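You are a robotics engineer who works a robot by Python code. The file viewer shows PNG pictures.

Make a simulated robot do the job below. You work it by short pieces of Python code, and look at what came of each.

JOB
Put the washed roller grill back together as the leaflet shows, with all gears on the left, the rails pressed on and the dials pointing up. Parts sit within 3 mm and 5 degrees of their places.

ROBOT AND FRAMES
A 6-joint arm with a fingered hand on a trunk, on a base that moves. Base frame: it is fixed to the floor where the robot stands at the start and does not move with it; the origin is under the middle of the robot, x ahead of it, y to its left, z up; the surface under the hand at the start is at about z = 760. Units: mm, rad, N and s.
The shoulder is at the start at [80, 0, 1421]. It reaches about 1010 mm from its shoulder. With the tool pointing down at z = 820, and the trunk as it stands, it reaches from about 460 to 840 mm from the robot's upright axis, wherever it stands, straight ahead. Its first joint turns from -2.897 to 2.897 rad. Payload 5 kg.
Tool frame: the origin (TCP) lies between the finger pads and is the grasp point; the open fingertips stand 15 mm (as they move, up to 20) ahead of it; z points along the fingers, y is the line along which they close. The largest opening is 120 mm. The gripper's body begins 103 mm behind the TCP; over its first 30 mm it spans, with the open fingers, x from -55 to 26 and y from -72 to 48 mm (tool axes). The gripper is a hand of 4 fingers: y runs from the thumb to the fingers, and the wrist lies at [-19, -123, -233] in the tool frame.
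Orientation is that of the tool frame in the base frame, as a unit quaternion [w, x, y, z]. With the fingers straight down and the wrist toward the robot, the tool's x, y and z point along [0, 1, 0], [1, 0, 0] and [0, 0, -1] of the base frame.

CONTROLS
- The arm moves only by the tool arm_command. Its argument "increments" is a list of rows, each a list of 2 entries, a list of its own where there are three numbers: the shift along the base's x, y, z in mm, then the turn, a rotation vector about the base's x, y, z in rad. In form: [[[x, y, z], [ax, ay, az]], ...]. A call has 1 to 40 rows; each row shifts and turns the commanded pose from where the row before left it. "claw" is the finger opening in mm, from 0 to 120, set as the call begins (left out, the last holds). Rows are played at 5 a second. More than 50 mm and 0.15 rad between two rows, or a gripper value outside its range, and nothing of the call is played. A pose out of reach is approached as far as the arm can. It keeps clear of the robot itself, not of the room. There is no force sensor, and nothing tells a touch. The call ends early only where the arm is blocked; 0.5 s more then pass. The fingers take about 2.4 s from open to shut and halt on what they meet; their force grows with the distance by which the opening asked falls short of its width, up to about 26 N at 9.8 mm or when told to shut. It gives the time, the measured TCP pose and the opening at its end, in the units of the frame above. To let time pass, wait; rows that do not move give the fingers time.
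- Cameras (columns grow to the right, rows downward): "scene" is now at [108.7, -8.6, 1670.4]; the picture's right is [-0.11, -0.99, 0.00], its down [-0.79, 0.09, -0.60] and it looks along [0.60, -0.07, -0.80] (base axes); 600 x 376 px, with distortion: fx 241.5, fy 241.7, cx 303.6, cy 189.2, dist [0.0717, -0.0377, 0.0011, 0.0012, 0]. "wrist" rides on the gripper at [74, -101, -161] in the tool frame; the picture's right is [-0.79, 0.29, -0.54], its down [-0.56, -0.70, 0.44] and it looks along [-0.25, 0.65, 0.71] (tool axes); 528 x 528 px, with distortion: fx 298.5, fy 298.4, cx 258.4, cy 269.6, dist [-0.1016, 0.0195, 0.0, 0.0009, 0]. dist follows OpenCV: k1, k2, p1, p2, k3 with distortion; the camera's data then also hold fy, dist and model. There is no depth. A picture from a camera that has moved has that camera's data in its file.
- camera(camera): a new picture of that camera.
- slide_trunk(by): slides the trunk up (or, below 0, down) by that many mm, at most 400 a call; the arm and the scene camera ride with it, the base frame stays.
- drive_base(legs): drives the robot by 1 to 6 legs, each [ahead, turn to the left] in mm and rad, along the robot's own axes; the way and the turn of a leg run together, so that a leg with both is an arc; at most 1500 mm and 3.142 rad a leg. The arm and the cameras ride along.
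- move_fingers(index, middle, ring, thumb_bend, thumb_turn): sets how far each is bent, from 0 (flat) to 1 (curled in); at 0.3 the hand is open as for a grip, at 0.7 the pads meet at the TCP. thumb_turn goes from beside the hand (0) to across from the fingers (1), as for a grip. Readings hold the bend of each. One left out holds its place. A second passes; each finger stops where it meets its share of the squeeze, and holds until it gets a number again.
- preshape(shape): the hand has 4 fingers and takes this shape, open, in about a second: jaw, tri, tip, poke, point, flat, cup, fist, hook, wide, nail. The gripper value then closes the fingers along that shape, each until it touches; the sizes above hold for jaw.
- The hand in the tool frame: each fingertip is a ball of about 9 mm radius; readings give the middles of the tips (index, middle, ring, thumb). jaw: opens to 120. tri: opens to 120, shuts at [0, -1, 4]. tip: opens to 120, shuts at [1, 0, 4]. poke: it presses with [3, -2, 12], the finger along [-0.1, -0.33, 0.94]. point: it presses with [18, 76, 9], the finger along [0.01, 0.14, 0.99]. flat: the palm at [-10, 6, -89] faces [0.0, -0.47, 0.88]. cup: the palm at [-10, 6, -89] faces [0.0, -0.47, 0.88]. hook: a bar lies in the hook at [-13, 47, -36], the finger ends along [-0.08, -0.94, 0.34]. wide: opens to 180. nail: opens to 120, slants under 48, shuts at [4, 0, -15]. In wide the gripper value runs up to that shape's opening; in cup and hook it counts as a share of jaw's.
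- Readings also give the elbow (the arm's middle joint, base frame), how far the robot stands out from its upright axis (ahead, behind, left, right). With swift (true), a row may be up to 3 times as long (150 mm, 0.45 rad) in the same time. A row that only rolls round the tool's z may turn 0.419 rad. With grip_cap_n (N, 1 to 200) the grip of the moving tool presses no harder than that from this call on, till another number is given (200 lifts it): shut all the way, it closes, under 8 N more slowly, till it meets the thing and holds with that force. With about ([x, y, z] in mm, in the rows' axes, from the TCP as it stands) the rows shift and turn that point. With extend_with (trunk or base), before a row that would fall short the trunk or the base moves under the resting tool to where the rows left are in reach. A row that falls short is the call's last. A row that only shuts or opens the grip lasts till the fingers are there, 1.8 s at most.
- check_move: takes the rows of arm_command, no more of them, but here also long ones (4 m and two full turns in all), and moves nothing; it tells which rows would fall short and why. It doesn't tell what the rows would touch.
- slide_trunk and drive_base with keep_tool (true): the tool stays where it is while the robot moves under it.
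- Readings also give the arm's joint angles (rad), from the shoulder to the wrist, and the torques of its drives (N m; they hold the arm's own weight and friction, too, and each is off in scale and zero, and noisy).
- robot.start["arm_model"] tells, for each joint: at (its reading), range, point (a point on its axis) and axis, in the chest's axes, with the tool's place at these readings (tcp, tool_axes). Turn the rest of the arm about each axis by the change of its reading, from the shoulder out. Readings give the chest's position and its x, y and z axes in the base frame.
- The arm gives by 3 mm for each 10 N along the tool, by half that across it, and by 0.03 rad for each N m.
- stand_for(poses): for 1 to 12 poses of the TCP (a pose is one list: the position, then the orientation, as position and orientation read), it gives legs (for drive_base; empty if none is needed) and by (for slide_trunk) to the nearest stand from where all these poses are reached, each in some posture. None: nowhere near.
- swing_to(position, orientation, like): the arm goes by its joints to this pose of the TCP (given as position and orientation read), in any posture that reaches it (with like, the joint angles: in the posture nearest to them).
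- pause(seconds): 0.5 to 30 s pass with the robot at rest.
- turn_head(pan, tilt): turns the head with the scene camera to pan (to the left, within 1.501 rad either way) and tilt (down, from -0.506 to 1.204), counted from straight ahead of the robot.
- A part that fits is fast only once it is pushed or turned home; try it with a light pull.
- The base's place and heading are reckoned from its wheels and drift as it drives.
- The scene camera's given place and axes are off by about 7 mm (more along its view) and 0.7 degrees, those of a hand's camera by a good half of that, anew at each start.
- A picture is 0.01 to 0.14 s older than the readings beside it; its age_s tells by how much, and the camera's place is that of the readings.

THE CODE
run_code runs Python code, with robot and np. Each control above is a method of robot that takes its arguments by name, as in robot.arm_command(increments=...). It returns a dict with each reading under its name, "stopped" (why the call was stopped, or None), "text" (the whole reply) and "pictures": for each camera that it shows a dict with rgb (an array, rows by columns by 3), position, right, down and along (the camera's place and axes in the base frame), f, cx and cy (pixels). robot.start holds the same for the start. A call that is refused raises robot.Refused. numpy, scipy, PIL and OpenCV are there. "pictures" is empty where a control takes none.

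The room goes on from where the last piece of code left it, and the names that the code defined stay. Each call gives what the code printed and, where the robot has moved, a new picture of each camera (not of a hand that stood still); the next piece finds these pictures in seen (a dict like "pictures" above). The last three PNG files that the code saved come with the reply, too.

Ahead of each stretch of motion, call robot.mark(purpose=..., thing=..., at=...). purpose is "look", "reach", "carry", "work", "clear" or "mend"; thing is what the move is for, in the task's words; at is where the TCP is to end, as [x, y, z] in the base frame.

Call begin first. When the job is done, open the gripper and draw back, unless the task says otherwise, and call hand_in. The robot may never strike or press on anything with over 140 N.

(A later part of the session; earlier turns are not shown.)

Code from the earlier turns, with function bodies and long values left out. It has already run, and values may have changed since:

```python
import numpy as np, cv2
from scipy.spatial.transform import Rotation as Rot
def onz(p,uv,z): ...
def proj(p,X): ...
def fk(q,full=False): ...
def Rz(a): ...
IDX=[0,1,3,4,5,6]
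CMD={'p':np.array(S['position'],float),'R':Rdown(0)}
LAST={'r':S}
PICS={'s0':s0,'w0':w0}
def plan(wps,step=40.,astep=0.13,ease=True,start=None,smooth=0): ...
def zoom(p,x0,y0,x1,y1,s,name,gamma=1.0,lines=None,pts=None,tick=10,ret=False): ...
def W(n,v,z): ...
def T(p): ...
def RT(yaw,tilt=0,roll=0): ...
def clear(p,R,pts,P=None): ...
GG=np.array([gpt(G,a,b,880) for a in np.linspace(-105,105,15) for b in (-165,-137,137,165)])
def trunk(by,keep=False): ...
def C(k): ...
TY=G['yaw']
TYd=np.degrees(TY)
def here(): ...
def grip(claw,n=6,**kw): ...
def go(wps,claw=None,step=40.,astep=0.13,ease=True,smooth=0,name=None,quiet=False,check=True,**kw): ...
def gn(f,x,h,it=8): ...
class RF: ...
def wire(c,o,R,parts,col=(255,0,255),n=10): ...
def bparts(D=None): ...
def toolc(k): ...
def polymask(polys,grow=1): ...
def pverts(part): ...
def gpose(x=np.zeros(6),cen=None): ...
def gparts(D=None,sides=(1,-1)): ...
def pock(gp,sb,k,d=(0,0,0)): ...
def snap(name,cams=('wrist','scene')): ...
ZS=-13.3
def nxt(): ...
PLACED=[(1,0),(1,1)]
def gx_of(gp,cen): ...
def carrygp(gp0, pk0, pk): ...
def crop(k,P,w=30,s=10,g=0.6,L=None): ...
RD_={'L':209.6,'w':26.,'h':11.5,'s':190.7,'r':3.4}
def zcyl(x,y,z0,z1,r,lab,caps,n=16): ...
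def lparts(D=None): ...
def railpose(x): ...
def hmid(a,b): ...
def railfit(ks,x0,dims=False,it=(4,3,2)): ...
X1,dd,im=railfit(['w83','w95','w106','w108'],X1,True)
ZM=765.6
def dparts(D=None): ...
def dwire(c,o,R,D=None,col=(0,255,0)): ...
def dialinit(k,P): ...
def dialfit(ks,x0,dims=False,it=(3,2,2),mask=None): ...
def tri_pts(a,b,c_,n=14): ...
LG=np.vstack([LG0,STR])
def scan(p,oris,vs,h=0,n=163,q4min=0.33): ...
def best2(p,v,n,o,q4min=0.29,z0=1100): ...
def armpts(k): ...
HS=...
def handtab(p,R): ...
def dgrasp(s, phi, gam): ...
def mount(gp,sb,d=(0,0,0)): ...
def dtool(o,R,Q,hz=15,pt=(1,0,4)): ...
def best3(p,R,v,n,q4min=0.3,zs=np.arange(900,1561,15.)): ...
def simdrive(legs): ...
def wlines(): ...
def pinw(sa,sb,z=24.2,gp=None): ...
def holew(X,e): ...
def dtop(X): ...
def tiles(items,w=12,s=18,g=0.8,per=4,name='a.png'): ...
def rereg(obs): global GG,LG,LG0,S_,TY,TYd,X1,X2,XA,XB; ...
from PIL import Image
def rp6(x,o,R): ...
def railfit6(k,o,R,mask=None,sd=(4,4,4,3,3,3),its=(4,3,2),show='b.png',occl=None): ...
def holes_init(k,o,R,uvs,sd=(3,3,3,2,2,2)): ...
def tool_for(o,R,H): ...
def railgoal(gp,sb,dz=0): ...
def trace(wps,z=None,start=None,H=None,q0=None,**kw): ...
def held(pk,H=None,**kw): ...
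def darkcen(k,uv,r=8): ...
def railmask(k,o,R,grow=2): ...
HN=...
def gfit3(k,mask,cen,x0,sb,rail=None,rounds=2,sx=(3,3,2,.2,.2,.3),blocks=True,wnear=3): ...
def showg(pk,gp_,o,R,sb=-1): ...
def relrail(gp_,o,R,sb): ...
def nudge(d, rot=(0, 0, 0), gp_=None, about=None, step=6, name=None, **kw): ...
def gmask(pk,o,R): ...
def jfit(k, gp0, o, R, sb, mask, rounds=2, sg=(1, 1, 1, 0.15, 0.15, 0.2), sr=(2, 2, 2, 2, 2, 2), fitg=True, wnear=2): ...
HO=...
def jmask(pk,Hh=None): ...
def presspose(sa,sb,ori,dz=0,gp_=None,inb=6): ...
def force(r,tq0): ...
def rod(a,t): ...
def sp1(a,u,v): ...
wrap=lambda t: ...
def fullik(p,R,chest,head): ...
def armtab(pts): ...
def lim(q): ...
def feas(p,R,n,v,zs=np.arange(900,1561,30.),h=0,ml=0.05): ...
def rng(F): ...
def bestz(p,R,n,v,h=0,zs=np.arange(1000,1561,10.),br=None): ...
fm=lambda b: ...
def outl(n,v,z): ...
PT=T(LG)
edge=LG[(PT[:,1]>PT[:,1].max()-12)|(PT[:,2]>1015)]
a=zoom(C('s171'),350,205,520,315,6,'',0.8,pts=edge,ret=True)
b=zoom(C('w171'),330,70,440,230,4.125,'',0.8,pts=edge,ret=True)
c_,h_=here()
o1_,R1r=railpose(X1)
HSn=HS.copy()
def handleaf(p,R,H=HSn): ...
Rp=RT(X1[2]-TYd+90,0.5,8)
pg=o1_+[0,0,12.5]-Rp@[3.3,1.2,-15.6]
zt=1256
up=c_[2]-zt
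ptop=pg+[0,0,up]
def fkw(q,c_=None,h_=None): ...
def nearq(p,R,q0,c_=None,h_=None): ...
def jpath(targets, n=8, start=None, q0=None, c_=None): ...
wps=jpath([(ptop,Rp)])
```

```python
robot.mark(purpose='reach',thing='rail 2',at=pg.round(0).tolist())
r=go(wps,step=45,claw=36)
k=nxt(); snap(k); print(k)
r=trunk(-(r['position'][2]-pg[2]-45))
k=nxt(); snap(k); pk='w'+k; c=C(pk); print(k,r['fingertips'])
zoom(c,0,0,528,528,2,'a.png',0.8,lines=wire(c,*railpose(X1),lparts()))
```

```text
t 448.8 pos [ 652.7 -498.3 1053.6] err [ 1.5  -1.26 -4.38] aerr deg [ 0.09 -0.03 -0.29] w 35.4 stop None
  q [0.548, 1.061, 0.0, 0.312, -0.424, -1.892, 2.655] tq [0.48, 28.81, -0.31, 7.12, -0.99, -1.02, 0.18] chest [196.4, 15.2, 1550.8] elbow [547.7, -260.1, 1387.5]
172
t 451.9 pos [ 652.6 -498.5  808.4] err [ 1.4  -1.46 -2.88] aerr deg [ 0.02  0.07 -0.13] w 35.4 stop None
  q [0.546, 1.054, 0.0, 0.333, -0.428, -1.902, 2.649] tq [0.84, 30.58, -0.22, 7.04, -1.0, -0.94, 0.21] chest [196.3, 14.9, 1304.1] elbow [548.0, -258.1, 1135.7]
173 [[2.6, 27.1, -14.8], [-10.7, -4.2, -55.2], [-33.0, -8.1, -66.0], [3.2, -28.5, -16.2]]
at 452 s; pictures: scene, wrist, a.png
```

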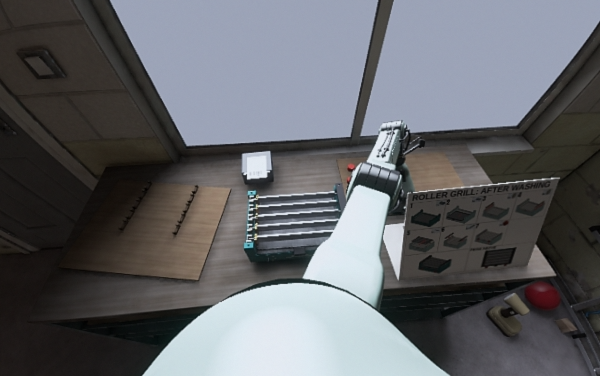

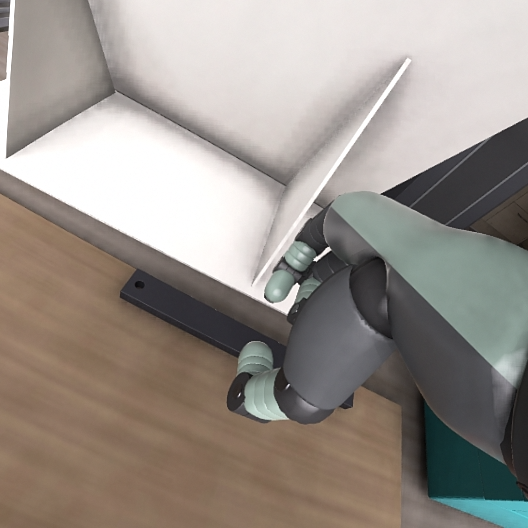

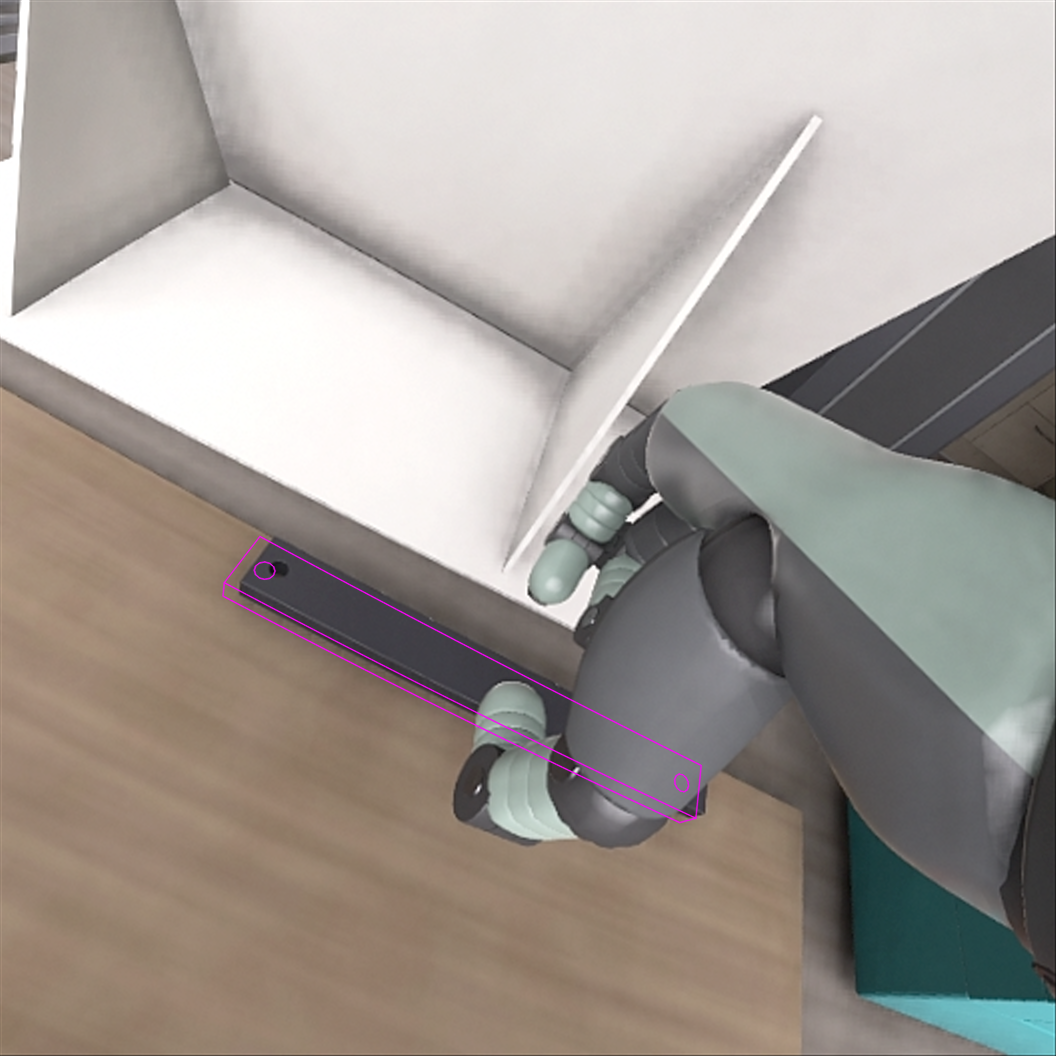

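```python
hh=onz(c,(139.5,284.5),ZM+RD_['h'])[0]; X0=X1.copy(); X0[:2]+=(hh-holew(X1,-1))[:2]; print(T(hh)-T(holew(X1,-1)))
def railfit4(k,X0,mask,its=(4,3,2),sz=1.0):
    c=C(k); o,R=railpose(X0); u=proj(c,pverts(lparts()[0])@R.T+o); F=RF(c,[*(u.min(0)-10),*(u.max(0)+11)],mask,ss=3)
    g=lambda x:[(*railpose(X0+x),lparts(),0)]; sd=np.array([5,5,2,sz]); h=np.array([.4,.4,.2,.4]); x=np.zeros(4); f=lambda x:np.r_[F.res(g(x),sc=0.04)*0.3,(x+[0,0,0,X0[3]])/sd]
    for r_ in its: F.band(g(x),r=r_); x,cs=gn(f,x,h,3)
    print(x.round(2),'T',T(railpose(X0+x)[0]).round(1),'yaw',round(X0[2]+x[2]-TYd,2),'cost',round(cs/F.sel.sum(),3)); return X0+x
Xn=railfit4(pk,X0,polymask(HO,2))
o,R=railpose(Xn)
a=zoom(c,100,250,250,370,6,'',0.6,lines=wire(c,o,R,lparts()),ret=True); b=zoom(c,320,360,410,432,10,'',0.6,lines=wire(c,o,R,lparts()),ret=True); Image.fromarray(np.hstack([a,b])).save('a.png')
print((onz(c,np.array([(0,194),(130,266),(365,390),(400,405)]),ZM+Xn[3])-o)@R)
```

```text
[-3.36  4.24  0.  ]
[ 0.06 -0.02  0.05  0.35] T [ 747.8 -321.4  766. ] yaw 90.22 cost 0.065
[[-231.43   16.73    0.  ]
 [-112.26   16.53    0.  ]
 [ 125.89   14.31    0.  ]
 [ 170.38   16.5     0.  ]]
at 452 s; pictures: a.png
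```

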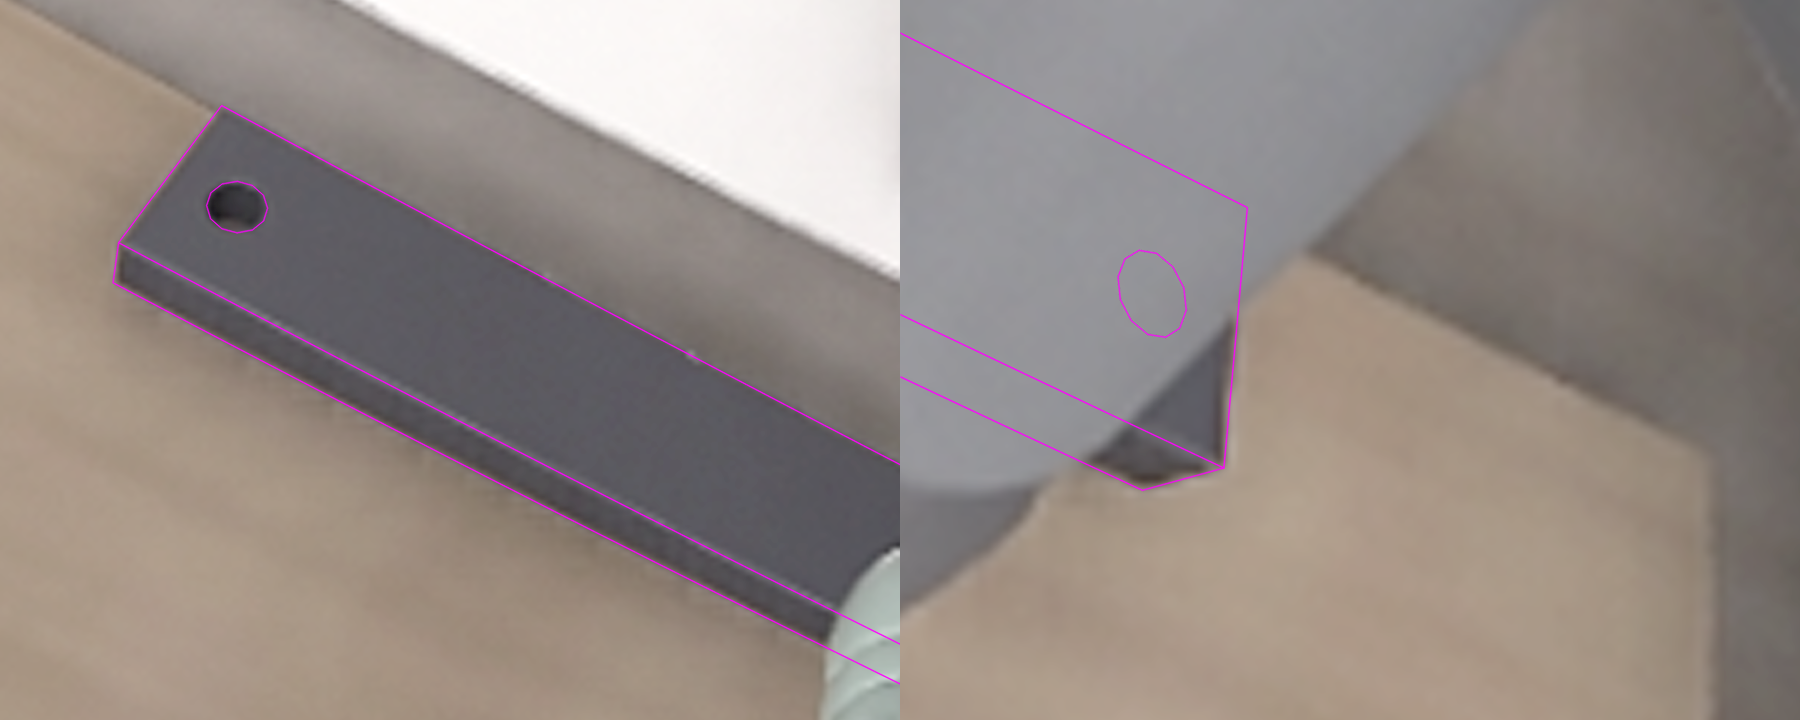

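```python
X1=Xn.copy(); o1_,R1r=railpose(X1)
Rp=RT(X1[2]-TYd+90,1.7,8)
pg=o1_+[0,0,12.2]-Rp@[3.3,1.2,-15.6]
pt,Rt=toolc(pk); off=pt-CMD['p']; print('off',off)
pc=pg-off*np.array([0.5,0.5,0]); pc[2]=CMD['p'][2]+3
c_,h_=here(); print(T(pc)-T(CMD['p']),nearq(pc,Rp,np.array(LAST['r']['joint angles']))[IDX].round(2))
r=go([(pc,Rp)],step=8)
r=trunk(-(r['position'][2]-pg[2]-4.5))
k=nxt(); snap(k); pk='w'+k; c=C(pk)
Xn=railfit4(pk,X1,polymask(HO,2)); o,R=railpose(Xn); pt,Rt=toolc(pk)
print('tips in rail',(np.array(r['fingertips'])[[0,3]]@Rt.T+pt-o)@R,'rail in tool',Rt.T@(o-pt),np.degrees(Rot.from_matrix(R.T@Rt@np.diag([-1,1,-1])).as_rotvec()))
zoom(c,90,200,400,430,3.3,'a.png',0.7,lines=wire(c,o,R,lparts()))
```

```text
off [ 1.19 -2.23 -2.6 ]
[-4.47  5.17  3.  ] [ 0.54  0.99  0.48 -0.45 -2.    2.61]
t 452.4 pos [ 649.2 -492.5  810.6] err [ 1.09 -1.56 -3.68] aerr deg [ 0.09 -0.23  0.01] w 35.4 stop None
  q [0.541, 1.016, 0.0, 0.414, -0.44, -1.958, 2.628] tq [0.81, 30.3, -0.38, 7.13, -1.1, -1.07, 0.24] chest [196.4, 14.2, 1304.3] elbow [542.8, -247.9, 1127.3]
t 453.6 pos [ 649.7 -493.5  768.6] err [ 1.59 -2.56 -2.48] aerr deg [ 0.09 -0.23  0.01] w 35.4 stop None
  q [0.541, 1.019, 0.0, 0.401, -0.44, -1.951, 2.632] tq [0.78, 29.91, -0.13, 6.99, -0.94, -1.04, 0.26] chest [196.4, 14.2, 1261.1] elbow [543.0, -250.0, 1085.3]
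[ 1.61 -0.64  0.01  0.69] T [ 749.6 -321.6  766.6] yaw 90.23 cost 0.077
tips in rail [[ -0.87  25.4   17.7 ]
 [ -1.58 -30.22  17.77]] rail in tool [-0.73  1.27  1.96] [ 1.47  7.83 -0.21]
at 454 s; pictures: scene, wrist, a.png
```

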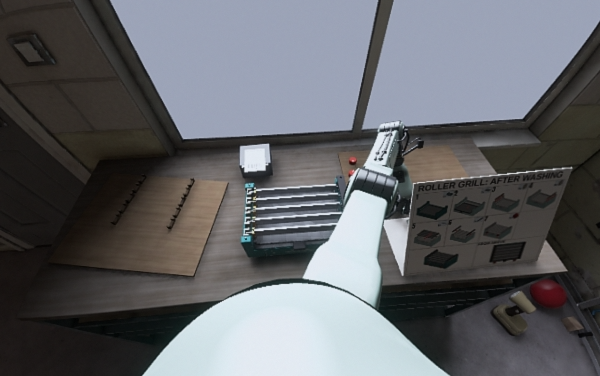

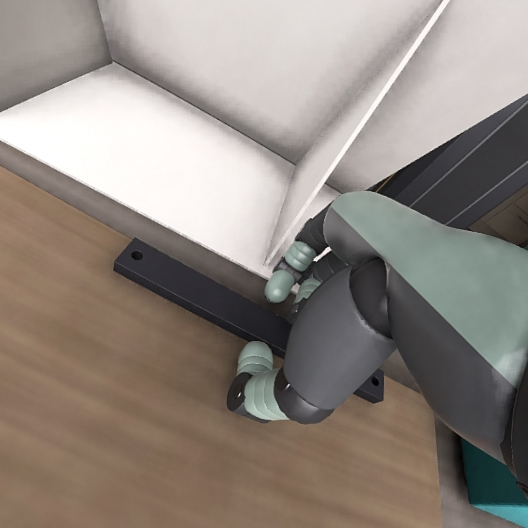

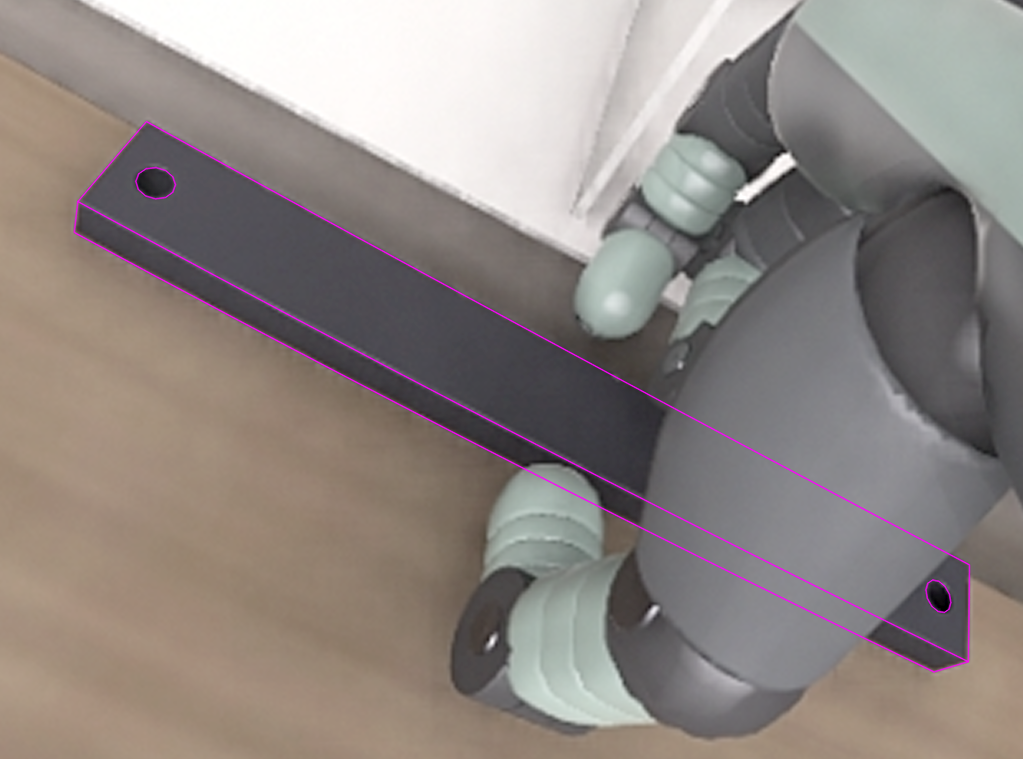

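```python
tq0=np.array(r['joint torques'])
r=trunk(-5.5)
k=nxt(); snap(k); pk='w'+k; c=C(pk)
Xn=railfit4(pk,Xn,polymask(HO,2),its=(3,2),sz=2); o,R=railpose(Xn); pt,Rt=toolc(pk)
print(force(r,tq0),'tips in rail',(np.array(r['fingertips'])[[0,3]]@Rt.T+pt-o)@R,'rail in tool',Rt.T@(o-pt))
```

```text
t 454.2 pos [ 650.2 -493.6  763.2] err [ 2.09 -2.66 -2.18] aerr deg [ 0.08 -0.23 -0.08] w 35.4 stop None
  q [0.541, 1.018, 0.0, 0.408, -0.44, -1.957, 2.63] tq [1.35, 28.48, -0.22, 6.68, -0.99, -0.91, 0.2] chest [198.0, 15.4, 1255.4] elbow [543.8, -252.9, 1072.7]
[-1.03 -0.55  0.1  -0.69] T [ 748.7 -322.4  765.9] yaw 90.33 cost 0.087
[0.8 0.5 1.8] tips in rail [[ -0.37  24.74  12.82]
 [ -0.23 -30.11  14.  ]] rail in tool [ 0.44  2.05 -2.79]
at 454 s; pictures: scene, wrist
```

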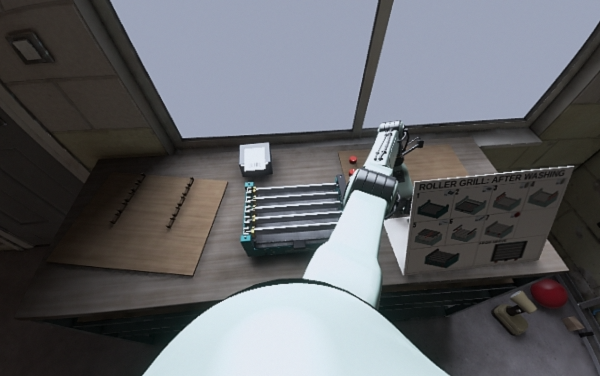

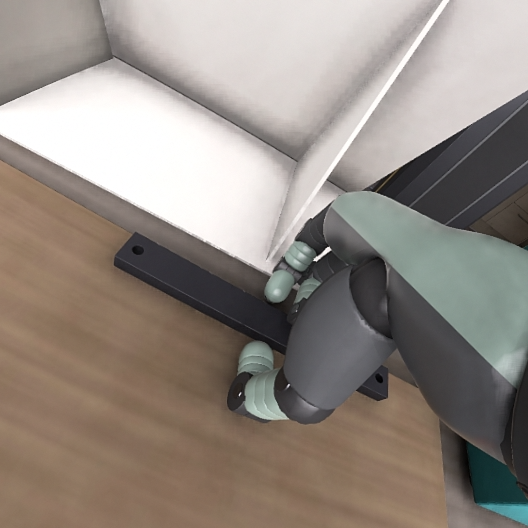

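```python
print(r['fingertips'],r['bend'],r['width'])
for k_ in('w173','w174','w175'): print(k_,PICS[k_]['rd']['fingertips'],PICS[k_]['rd']['joint torques'])
a=zoom(C('w174'),220,270,310,400,7,'',0.7,ret=True); b=zoom(C('w175'),220,270,310,400,7,'',0.7,ret=True); Image.fromarray(np.hstack([a,b])).save('a.png')
```

```text
[[2.6, 27.1, -14.8], [-10.7, -4.2, -55.2], [-33.0, -8.1, -66.0], [2.5, -27.7, -17.4]] [0.7, 0.93, 0.95, 0.48, 1.0] 35.4
w173 [[2.6, 27.1, -14.8], [-10.7, -4.2, -55.2], [-33.0, -8.1, -66.0], [3.2, -28.5, -16.2]] [0.84, 30.58, -0.22, 7.04, -1.0, -0.94, 0.21]
w174 [[2.6, 27.1, -14.8], [-10.7, -4.2, -55.2], [-33.0, -8.1, -66.0], [3.2, -28.5, -16.2]] [0.78, 29.91, -0.13, 6.99, -0.94, -1.04, 0.26]
w175 [[2.6, 27.1, -14.8], [-10.7, -4.2, -55.2], [-33.0, -8.1, -66.0], [2.5, -27.7, -17.4]] [1.35, 28.48, -0.22, 6.68, -0.99, -0.91, 0.2]
at 454 s; pictures: a.png
```

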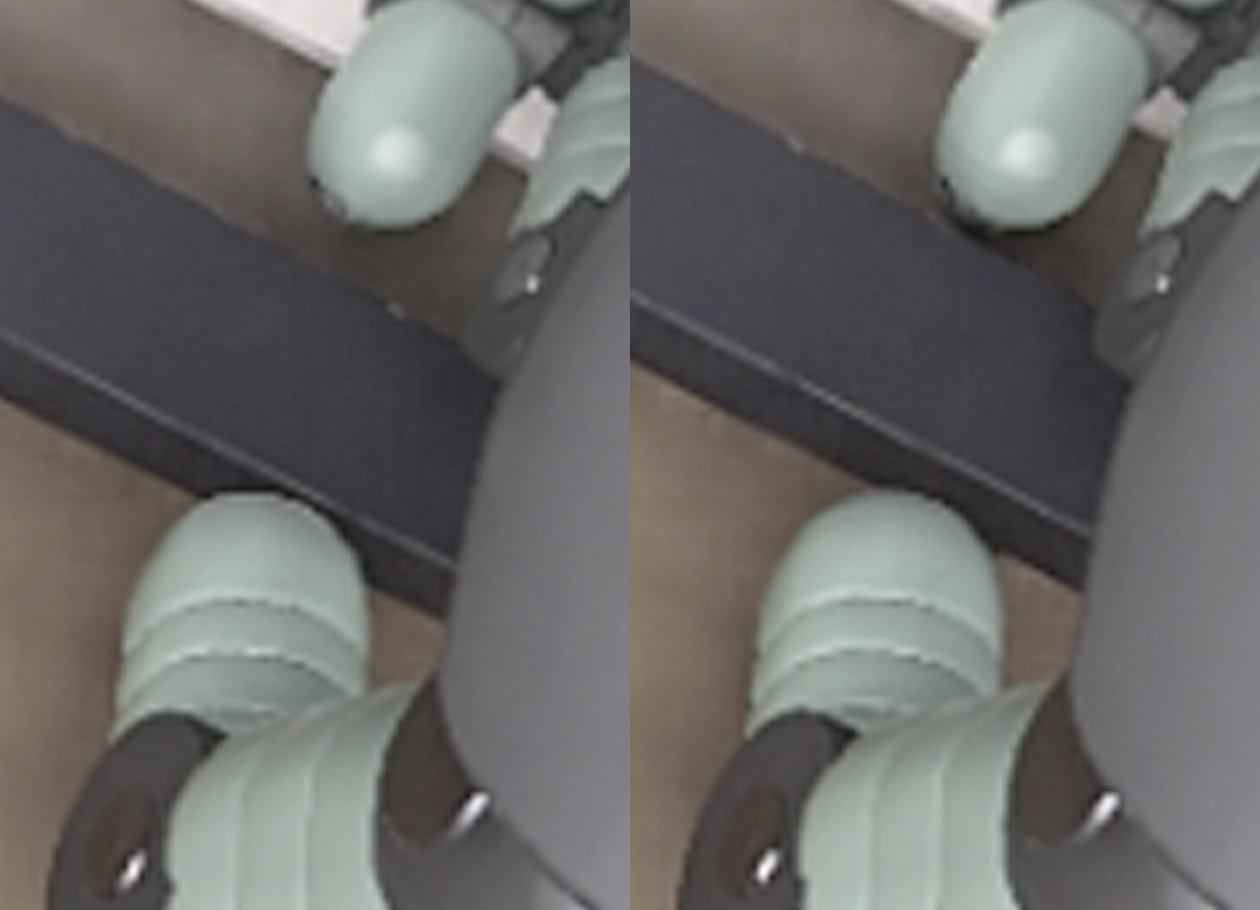

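```python
r=grip(0,1,grip_cap_n=7)
k=nxt(); snap(k); pk='w'+k; c=C(pk)
o1,R1=railfit6(pk,o,R,mask=polymask(HN,2),sd=(3,3,2,2,1,2))
pt,Rt=toolc(pk); print('moved',(o1-o)@R,'tips in rail',(np.array(r['fingertips'])[[0,3]]@Rt.T+pt-o1)@R1)
```

```text
t 455.5 pos [ 649.5 -492.3  762.9] err [ 1.39 -1.36 -2.48] aerr deg [ 0.08 -0.23 -0.08] w 19.7 stop None
  q [0.541, 1.019, 0.0, 0.405, -0.438, -1.953, 2.632] tq [1.07, 29.01, -0.39, 6.89, -1.08, -1.05, 0.21] chest [198.1, 15.2, 1255.6] elbow [544.7, -249.9, 1074.1]
  tips [[5.0, 17.1, -15.5], [-10.9, -3.6, -57.9], [-33.0, -7.9, -68.3], [2.7, -20.6, -17.6]] bend [0.73, 0.94, 0.97, 0.48, 1.0]
dx [ 0.03 -0.76  1.24  2.18  0.    0.06] cost 0.057 in tool [ 0.85  1.1  -3.55] [-12.39   1.21 179.07]
moved [ 0.03 -0.76  1.24] tips in rail [[ -2.34  16.2   12.18]
 [ -0.06 -21.49  14.48]]
at 456 s; pictures: scene, wrist, b.png
```

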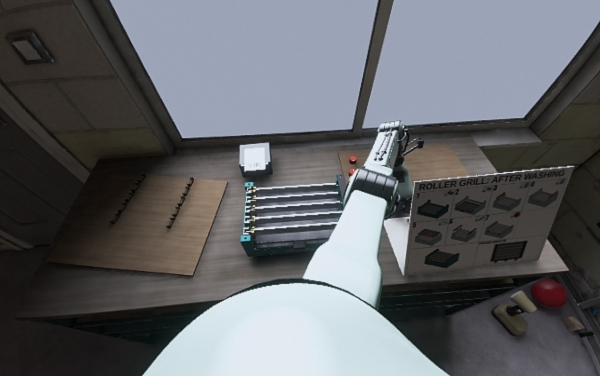

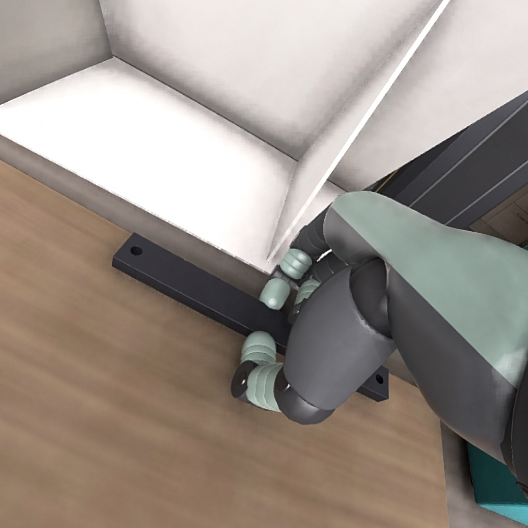

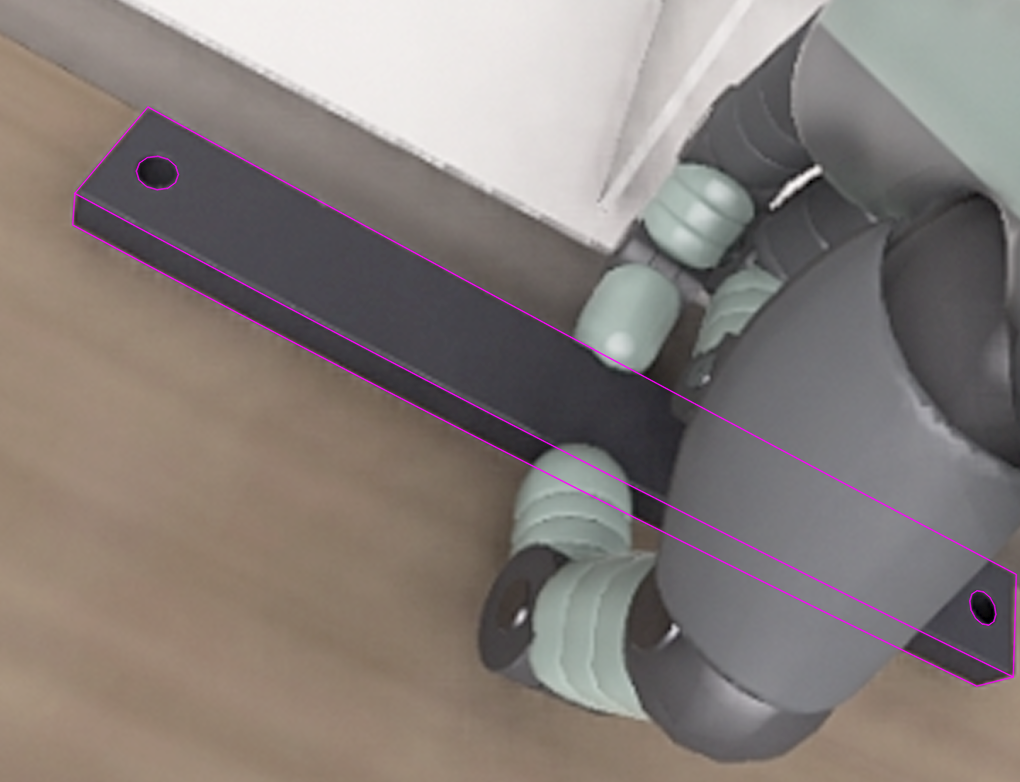

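```python
R1=R1@np.diag([-1,-1,1.]); RH=(Rt.T@(o1-pt),Rt.T@R1)
gp=gpose(); ph,Rh=tool_for(*railgoal(gp,1,8+14),RH)
robot.mark(purpose='carry',thing='rail 2',at=(ph-[0,0,18]).round(0).tolist())
r=trunk(20)
k=nxt(); snap(k); pk='w'+k; print(k,r['fingertips'],r['width'])
RH2=held(pk,RH,mask=polymask(HN,2)); print(np.degrees(Rot.from_matrix(RH[1].T@RH2[1]).as_rotvec()),RH2[0]-RH[0])
```

```text
t 456.5 pos [ 649.7 -494.   781.8] err [ 1.59 -3.06 -2.18] aerr deg [ 0.08 -0.23 -0.08] w 18.2 stop None
  q [0.541, 1.007, 0.0, 0.435, -0.442, -1.97, 2.623] tq [0.75, 30.4, -0.2, 6.62, -1.18, -1.21, 0.21] chest [196.9, 14.5, 1274.2] elbow [543.1, -250.7, 1088.6]
177 [[4.4, 17.4, -13.8], [-10.0, -4.4, -68.6], [-33.0, -6.2, -76.5], [2.7, -20.6, -17.6]] 18.2
dx [ 0.16 -0.13 -0.76 -0.85  0.18  0.17] cost 0.06 in tool [ 0.91  1.24 -2.77] [-1.61 -8.09 -0.72]
[-0.85  0.18  0.17] [0.06 0.14 0.77]
at 456 s; pictures: scene, wrist, b.png
```

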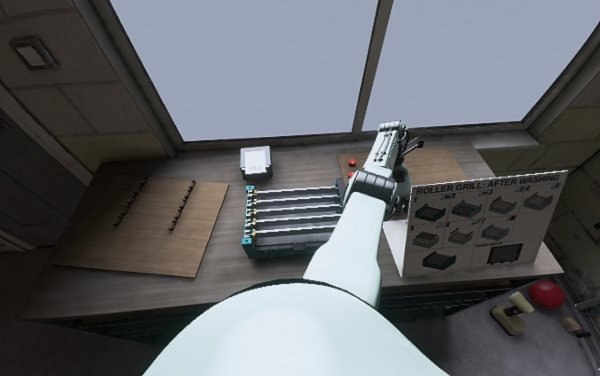

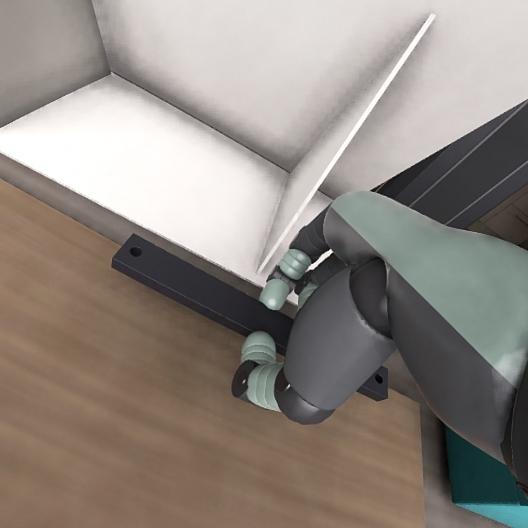

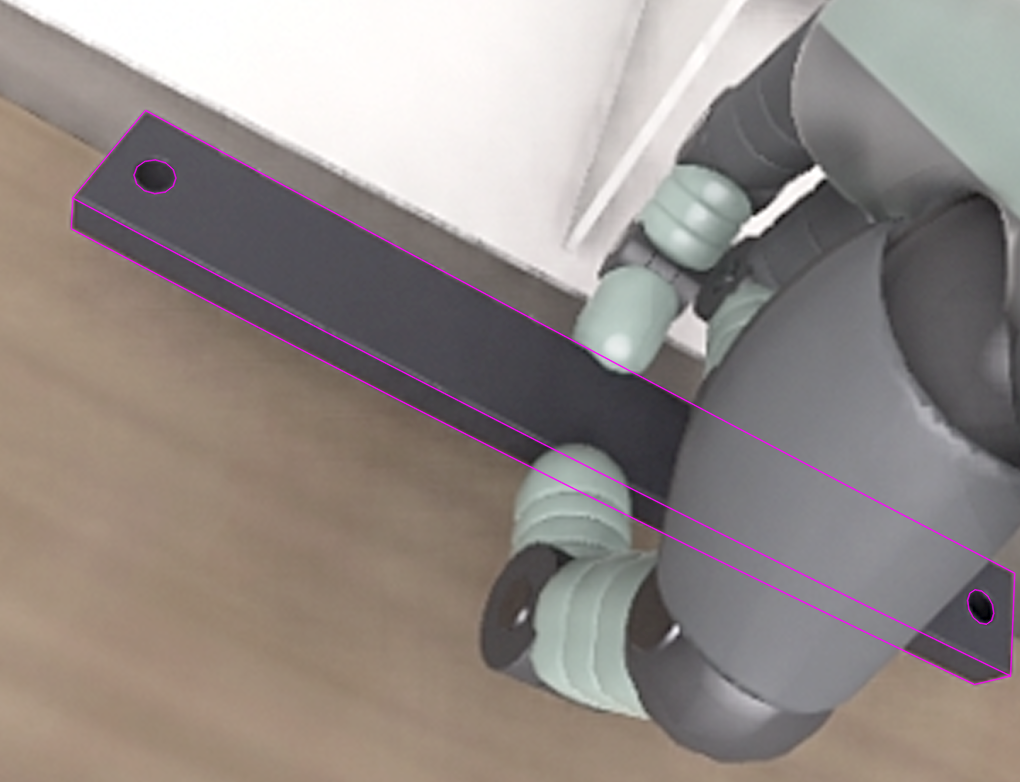

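```python
RH=RH2; ph,Rh=tool_for(*railgoal(gp,1,8+14),RH)
c_,h_=here(); up=1552-c_[2]; c2=c_+[0,0,up]; st=(CMD['p']+[0,0,up],CMD['R'])
wps=jpath([(ph+Rz(TY)@[5,-25,45],Rh)],start=st,c_=c2)+[(ph+[0,0,12],Rh),(ph,Rh)]
q=trace(wps,z=1552,start=st,H=RH,step=32,smooth=2)
print([round(np.degrees(np.arccos((R@RH[1])[2,2])),1) for p,R in wps])
```

```text
[ 758. -301. 1054.] 0.0 120.0 250.0 rail-leaf 109 rail-grill 193 [ 0.5   0.96  0.52 -0.45 -2.    2.6 ]
[ 769. -279. 1045.] 0.0 121.0 231.0 rail-leaf 115 rail-grill 178 [ 0.46  0.91  0.59 -0.47 -2.    2.56]
[ 781. -254. 1035.] 0.0 124.0 211.0 rail-leaf 126 rail-grill 162 [ 0.41  0.87  0.65 -0.48 -2.    2.53]
[ 791. -227. 1025.] 0.0 130.0 193.0 rail-leaf 140 rail-grill 149 [ 0.36  0.83  0.7  -0.48 -1.99  2.5 ]
[ 800. -199. 1015.] 0.0 140.0 176.0 rail-leaf 156 rail-grill 140 [ 0.31  0.79  0.75 -0.49 -1.99  2.47]
[ 807. -171. 1006.] 0.0 153.0 163.0 rail-leaf 173 rail-grill 130 [ 0.26  0.75  0.8  -0.5  -1.98  2.43]
[ 811. -142.  997.] 0.0 168.0 153.0 rail-leaf 192 rail-grill 121 [ 0.21  0.71  0.86 -0.51 -1.98  2.4 ]
[ 814. -112.  989.] 0.0 185.0 145.0 rail-leaf 212 rail-grill 112 [ 0.15  0.66  0.91 -0.52 -1.97  2.37]
[814. -83. 981.] 0.0 203.0 141.0 rail-leaf 233 rail-grill 104 [ 0.1   0.62  0.97 -0.53 -1.96  2.34]
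[812. -53. 974.] 0.0 222.0 142.0 rail-leaf 254 rail-grill 101 [ 0.04  0.58  1.03 -0.54 -1.96  2.3 ]
[807. -24. 967.] 0.0 241.0 147.0 rail-leaf 276 rail-grill 103 [-0.01  0.53  1.09 -0.55 -1.95  2.27]
[801.   6. 961.] 0.0 261.0 157.0 rail-leaf 298 rail-grill 112 [-0.07  0.48  1.15 -0.56 -1.95  2.23]
[791.  34. 956.] 0.0 281.0 153.0 rail-leaf 320 rail-grill 125 [-0.13  0.44  1.22 -0.57 -1.94  2.2 ]
[780.  62. 951.] 0.0 300.0 134.0 rail-leaf 342 rail-grill 107 [-0.19  0.39  1.28 -0.58 -1.93  2.16]
[766.  89. 948.] 0.0 320.0 119.0 rail-leaf 363 rail-grill 93 [-0.26  0.34  1.35 -0.59 -1.93  2.12]
[750. 115. 945.] 0.0 338.0 108.0 rail-leaf 383 rail-grill 81 [-0.32  0.28  1.42 -0.6  -1.92  2.08]
[732. 139. 942.] 0.0 357.0 101.0 rail-leaf 400 rail-grill 72 [-0.39  0.23  1.48 -0.61 -1.91  2.04]
[716. 161. 936.] 0.0 374.0 92.0 rail-leaf 415 rail-grill 62 [-0.45  0.19  1.52 -0.62 -1.88  2.01]
[706. 179. 925.] 0.0 390.0 81.0 rail-leaf 430 rail-grill 48 [-0.5   0.17  1.5  -0.62 -1.87  2.04]
[701. 189. 910.] 0.0 401.0 66.0 rail-leaf 441 rail-grill 34 [-0.52  0.18  1.45 -0.6  -1.84  2.09]
[700. 195. 898.] 0.0 407.0 53.0 rail-leaf 446 rail-grill 24 [-0.53  0.19  1.41 -0.6  -1.82  2.12]
code332:5: RuntimeWarning: invalid value encountered in arccos
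  print([round(np.degrees(np.arccos((R@RH[1])[2,2])),1) for p,R in wps])
[np.float64(2.3), np.float64(1.5), np.float64(1.0), np.float64(0.8), np.float64(0.7), np.float64(0.6), np.float64(0.4), np.float64(nan), np.float64(nan), np.float64(nan)]
at 456 s; pictures: none, as the robot has not moved
```

```python
r=trunk(up)
wps=jpath([(ph+Rz(TY)@[5,-25,45],Rh)])
wps=[(p-[0,0,d_],R) for (p,R),d_ in zip(wps,(12,14,12,9,6,3,0,0))]+[(ph+[0,0,12],Rh),(ph,Rh)]
k=nxt(); r=go(wps,smooth=2,step=32,name=k); pk='w'+k; print(k,r['fingertips'],r['width'])
c=C(pk); pt,Rt=toolc(pk); o,R=pt+Rt@RH[0],Rt@RH[1]
zoom(c,80,200,400,450,3.2,'a.png',0.7,lines=wire(c,*gp,gparts())+wire(c,o,R,lparts(),(0,255,0)))
```

```text
t 460.2 pos [ 649.2 -492.3 1059.6] err [ 1.09 -1.36 -4.68] aerr deg [ 0.01 -0.14 -0.08] w 18.2 stop None
  q [0.541, 1.021, 0.0, 0.396, -0.438, -1.948, 2.635] tq [0.96, 29.74, -0.46, 7.1, -1.08, -1.25, 0.14] chest [197.2, 14.9, 1554.5] elbow [543.6, -249.2, 1370.1]
t 464.9 pos [727.7  17.2 892.3] err [ 1.36 -1.97 -5.32] aerr deg [ 0.1  -0.04 -0.35] w 18.1 stop None
  q [-0.525, 0.194, 0.0, 1.381, -0.593, -1.801, 2.128] tq [0.67, 15.77, -0.29, 8.47, -1.37, -0.54, 0.18] chest [197.1, 15.4, 1554.5] elbow [384.9, 32.3, 1163.6]
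178 [[4.4, 17.4, -13.8], [-11.0, -2.9, -69.6], [-33.6, -5.0, -78.1], [1.9, -21.3, -17.2]] 18.1
at 465 s; pictures: scene, wrist, a.png
```

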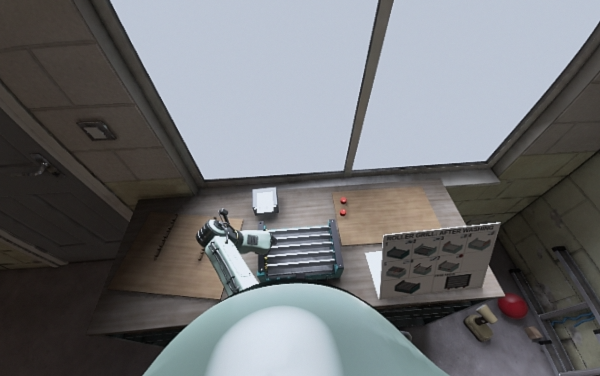

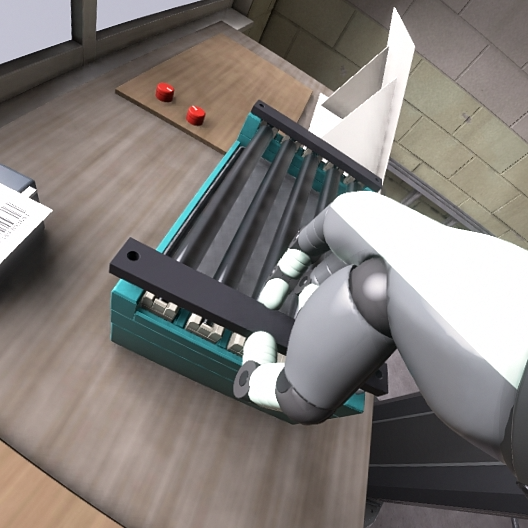

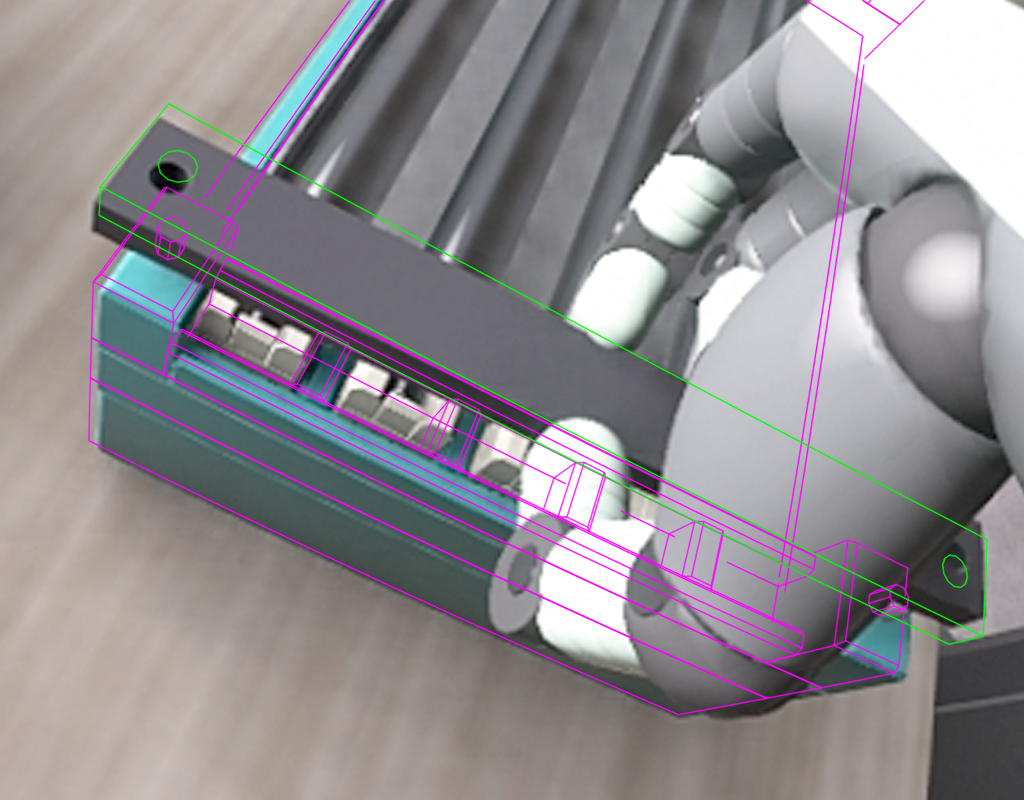

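```python
u1=darkcen(pk,(133,255.5)); u2=darkcen(pk,(378.5,376),4); print(u1,u2, darkcen('w177',(135.5,251.5)),darkcen('w177',(378.5,378.5),4), proj(c,np.array([[95.45,0,10.8],[-95.45,0,10.8]])@R.T+o))
cen=railgoal(gpose(),1)[0]
U=proj(c,np.array([[95.45,0,10.8],[-95.45,0,10.8]])@R.T+o)+[u1-darkcen('w177',(135.5,251.5)),u2-darkcen('w177',(378.5,378.5),4)]
o2,R2=holes_init(pk,o,R,U,sd=(0.5,0.5,1,1,3,3))
M=gmask(pk,o2,R2)
gpB,F=gfit3(pk,M,cen,np.r_[-1.5,1,0,0,0,0],1,rounds=3,wnear=2)
gpB,o2,R2=jfit(pk,gpB,o2,R2,1,jmask(pk),fitg=False,rounds=2)
def showg(pk,gp_,o,R,sb=-1,b0=(325,350)):
    c=C(pk); L=wire(c,*gp_,gparts())+sum([wire(c,*pock(gp_,s_,k_,(0,0,ZS)),bparts(),(255,255,0)) for s_,k_ in PLACED if s_==sb],[])+wire(c,o,R,lparts(),(0,255,0))
    a=zoom(c,95,225,245,385,6,'',0.7,lines=L,ret=True); b=zoom(c,b0[0],b0[1],b0[0]+70,b0[1]+80,12,'',0.5,lines=L,ret=True); Image.fromarray(np.hstack([a,b])).save('a.png')
showg(pk,gpB,o2,R2,1); relrail(gpB,o2,R2,1); print((o2-o)@R,np.degrees(Rot.from_matrix(R.T@R2).as_rotvec()))
```

```text
[132.38 255.42] [377.58 373.58] [134.81 251.68] [378.42 378.61] [[135.46 251.81]
 [378.28 378.35]]
init [-0.19 -0.2  -0.12  0.14 -0.79  2.5 ]
grill dx [-2.28  1.48  0.3  -0.11  0.2   0.07] cost 0.203 near px 556
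dx [-0.1   0.21 -0.4   2.62  0.64 -0.3 ] cost 0.298
far hole [ 3.72  0.16 17.47] near hole [ 3.73 -6.17 16.79] rot [ 2.91 -0.16  1.9 ]
[-0.29  0.01 -0.52] [ 2.75 -0.08  2.22]
at 465 s; pictures: a.png
```

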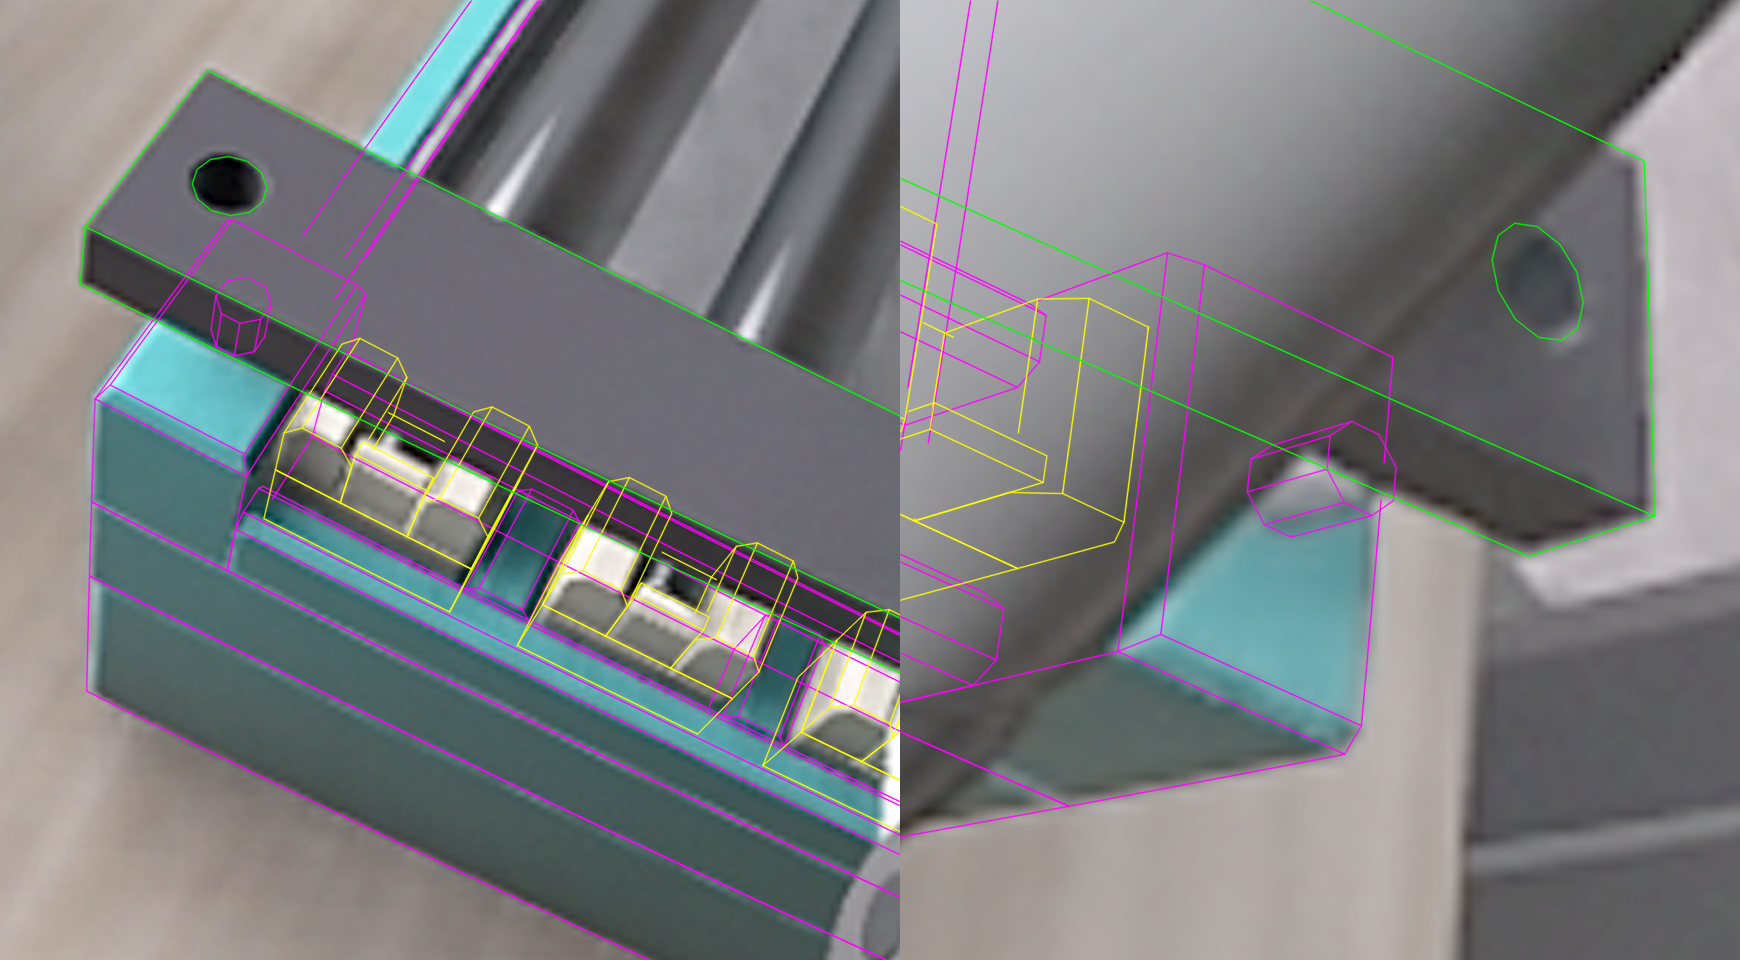

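```python
pt,Rt=toolc(pk); RH3=(Rt.T@(o2-pt),Rt.T@R2)
pk0=pk; k=nxt(); r=nudge([-3.7,3.0,-6.3],(-2.0,0.15,-1.9),gp_=gpB,about=CMD['p']+CMD['R']@RH3[0],name=k,step=5); pk='w'+k
print(darkcen(pk,(133,255.5)).round(2),darkcen(pk,(378,374),4).round(2),r['fingertips'])
c=C(pk); pt,Rt=toolc(pk); o,R=pt+Rt@RH3[0],Rt@RH3[1]
gp1=carrygp(gpB,pk0,pk); relrail(gp1,o,R,1)
gpD,F=gfit3(pk,gmask(pk,o,R),cen,gx_of(gp1,cen),1,rounds=2,wnear=2)
gpD,o2,R2=jfit(pk,gpD,o,R,1,jmask(pk),fitg=False,rounds=1)
showg(pk,gpD,o2,R2,1); relrail(gpD,o2,R2,1)
```

```text
t 465.5 pos [724.4  21.7 886.2] err [ 0.94 -1.19 -5.08] aerr deg [ 0.14  0.04 -0.22] w 18.1 stop None
  q [-0.546, 0.215, 0.0, 1.323, -0.607, -1.815, 2.183] tq [1.02, 16.26, -0.71, 8.65, -1.44, -0.65, 0.18] chest [197.4, 15.0, 1553.6] elbow [391.5, 39.3, 1163.4]
[132.43 255.35] [377.54 373.07] [[4.4, 17.4, -13.8], [-11.0, -2.9, -69.6], [-33.6, -5.0, -78.1], [1.9, -21.3, -17.2]]
far hole [ 0.08  0.   10.86] near hole [-0.02 -0.01 10.79] rot [ 0.91 -0.02  0.  ]
grill dx [-1.27  1.89  0.34 -0.14  0.01  0.19] cost 0.186 near px 348
dx [-0.04 -0.    0.04 -0.03 -0.09  0.09] cost 0.276
far hole [ 0.06 -0.23 10.67] near hole [-0.04 -0.38 10.76] rot [1.03 0.03 0.04]
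at 466 s; pictures: scene, wrist, a.png
```

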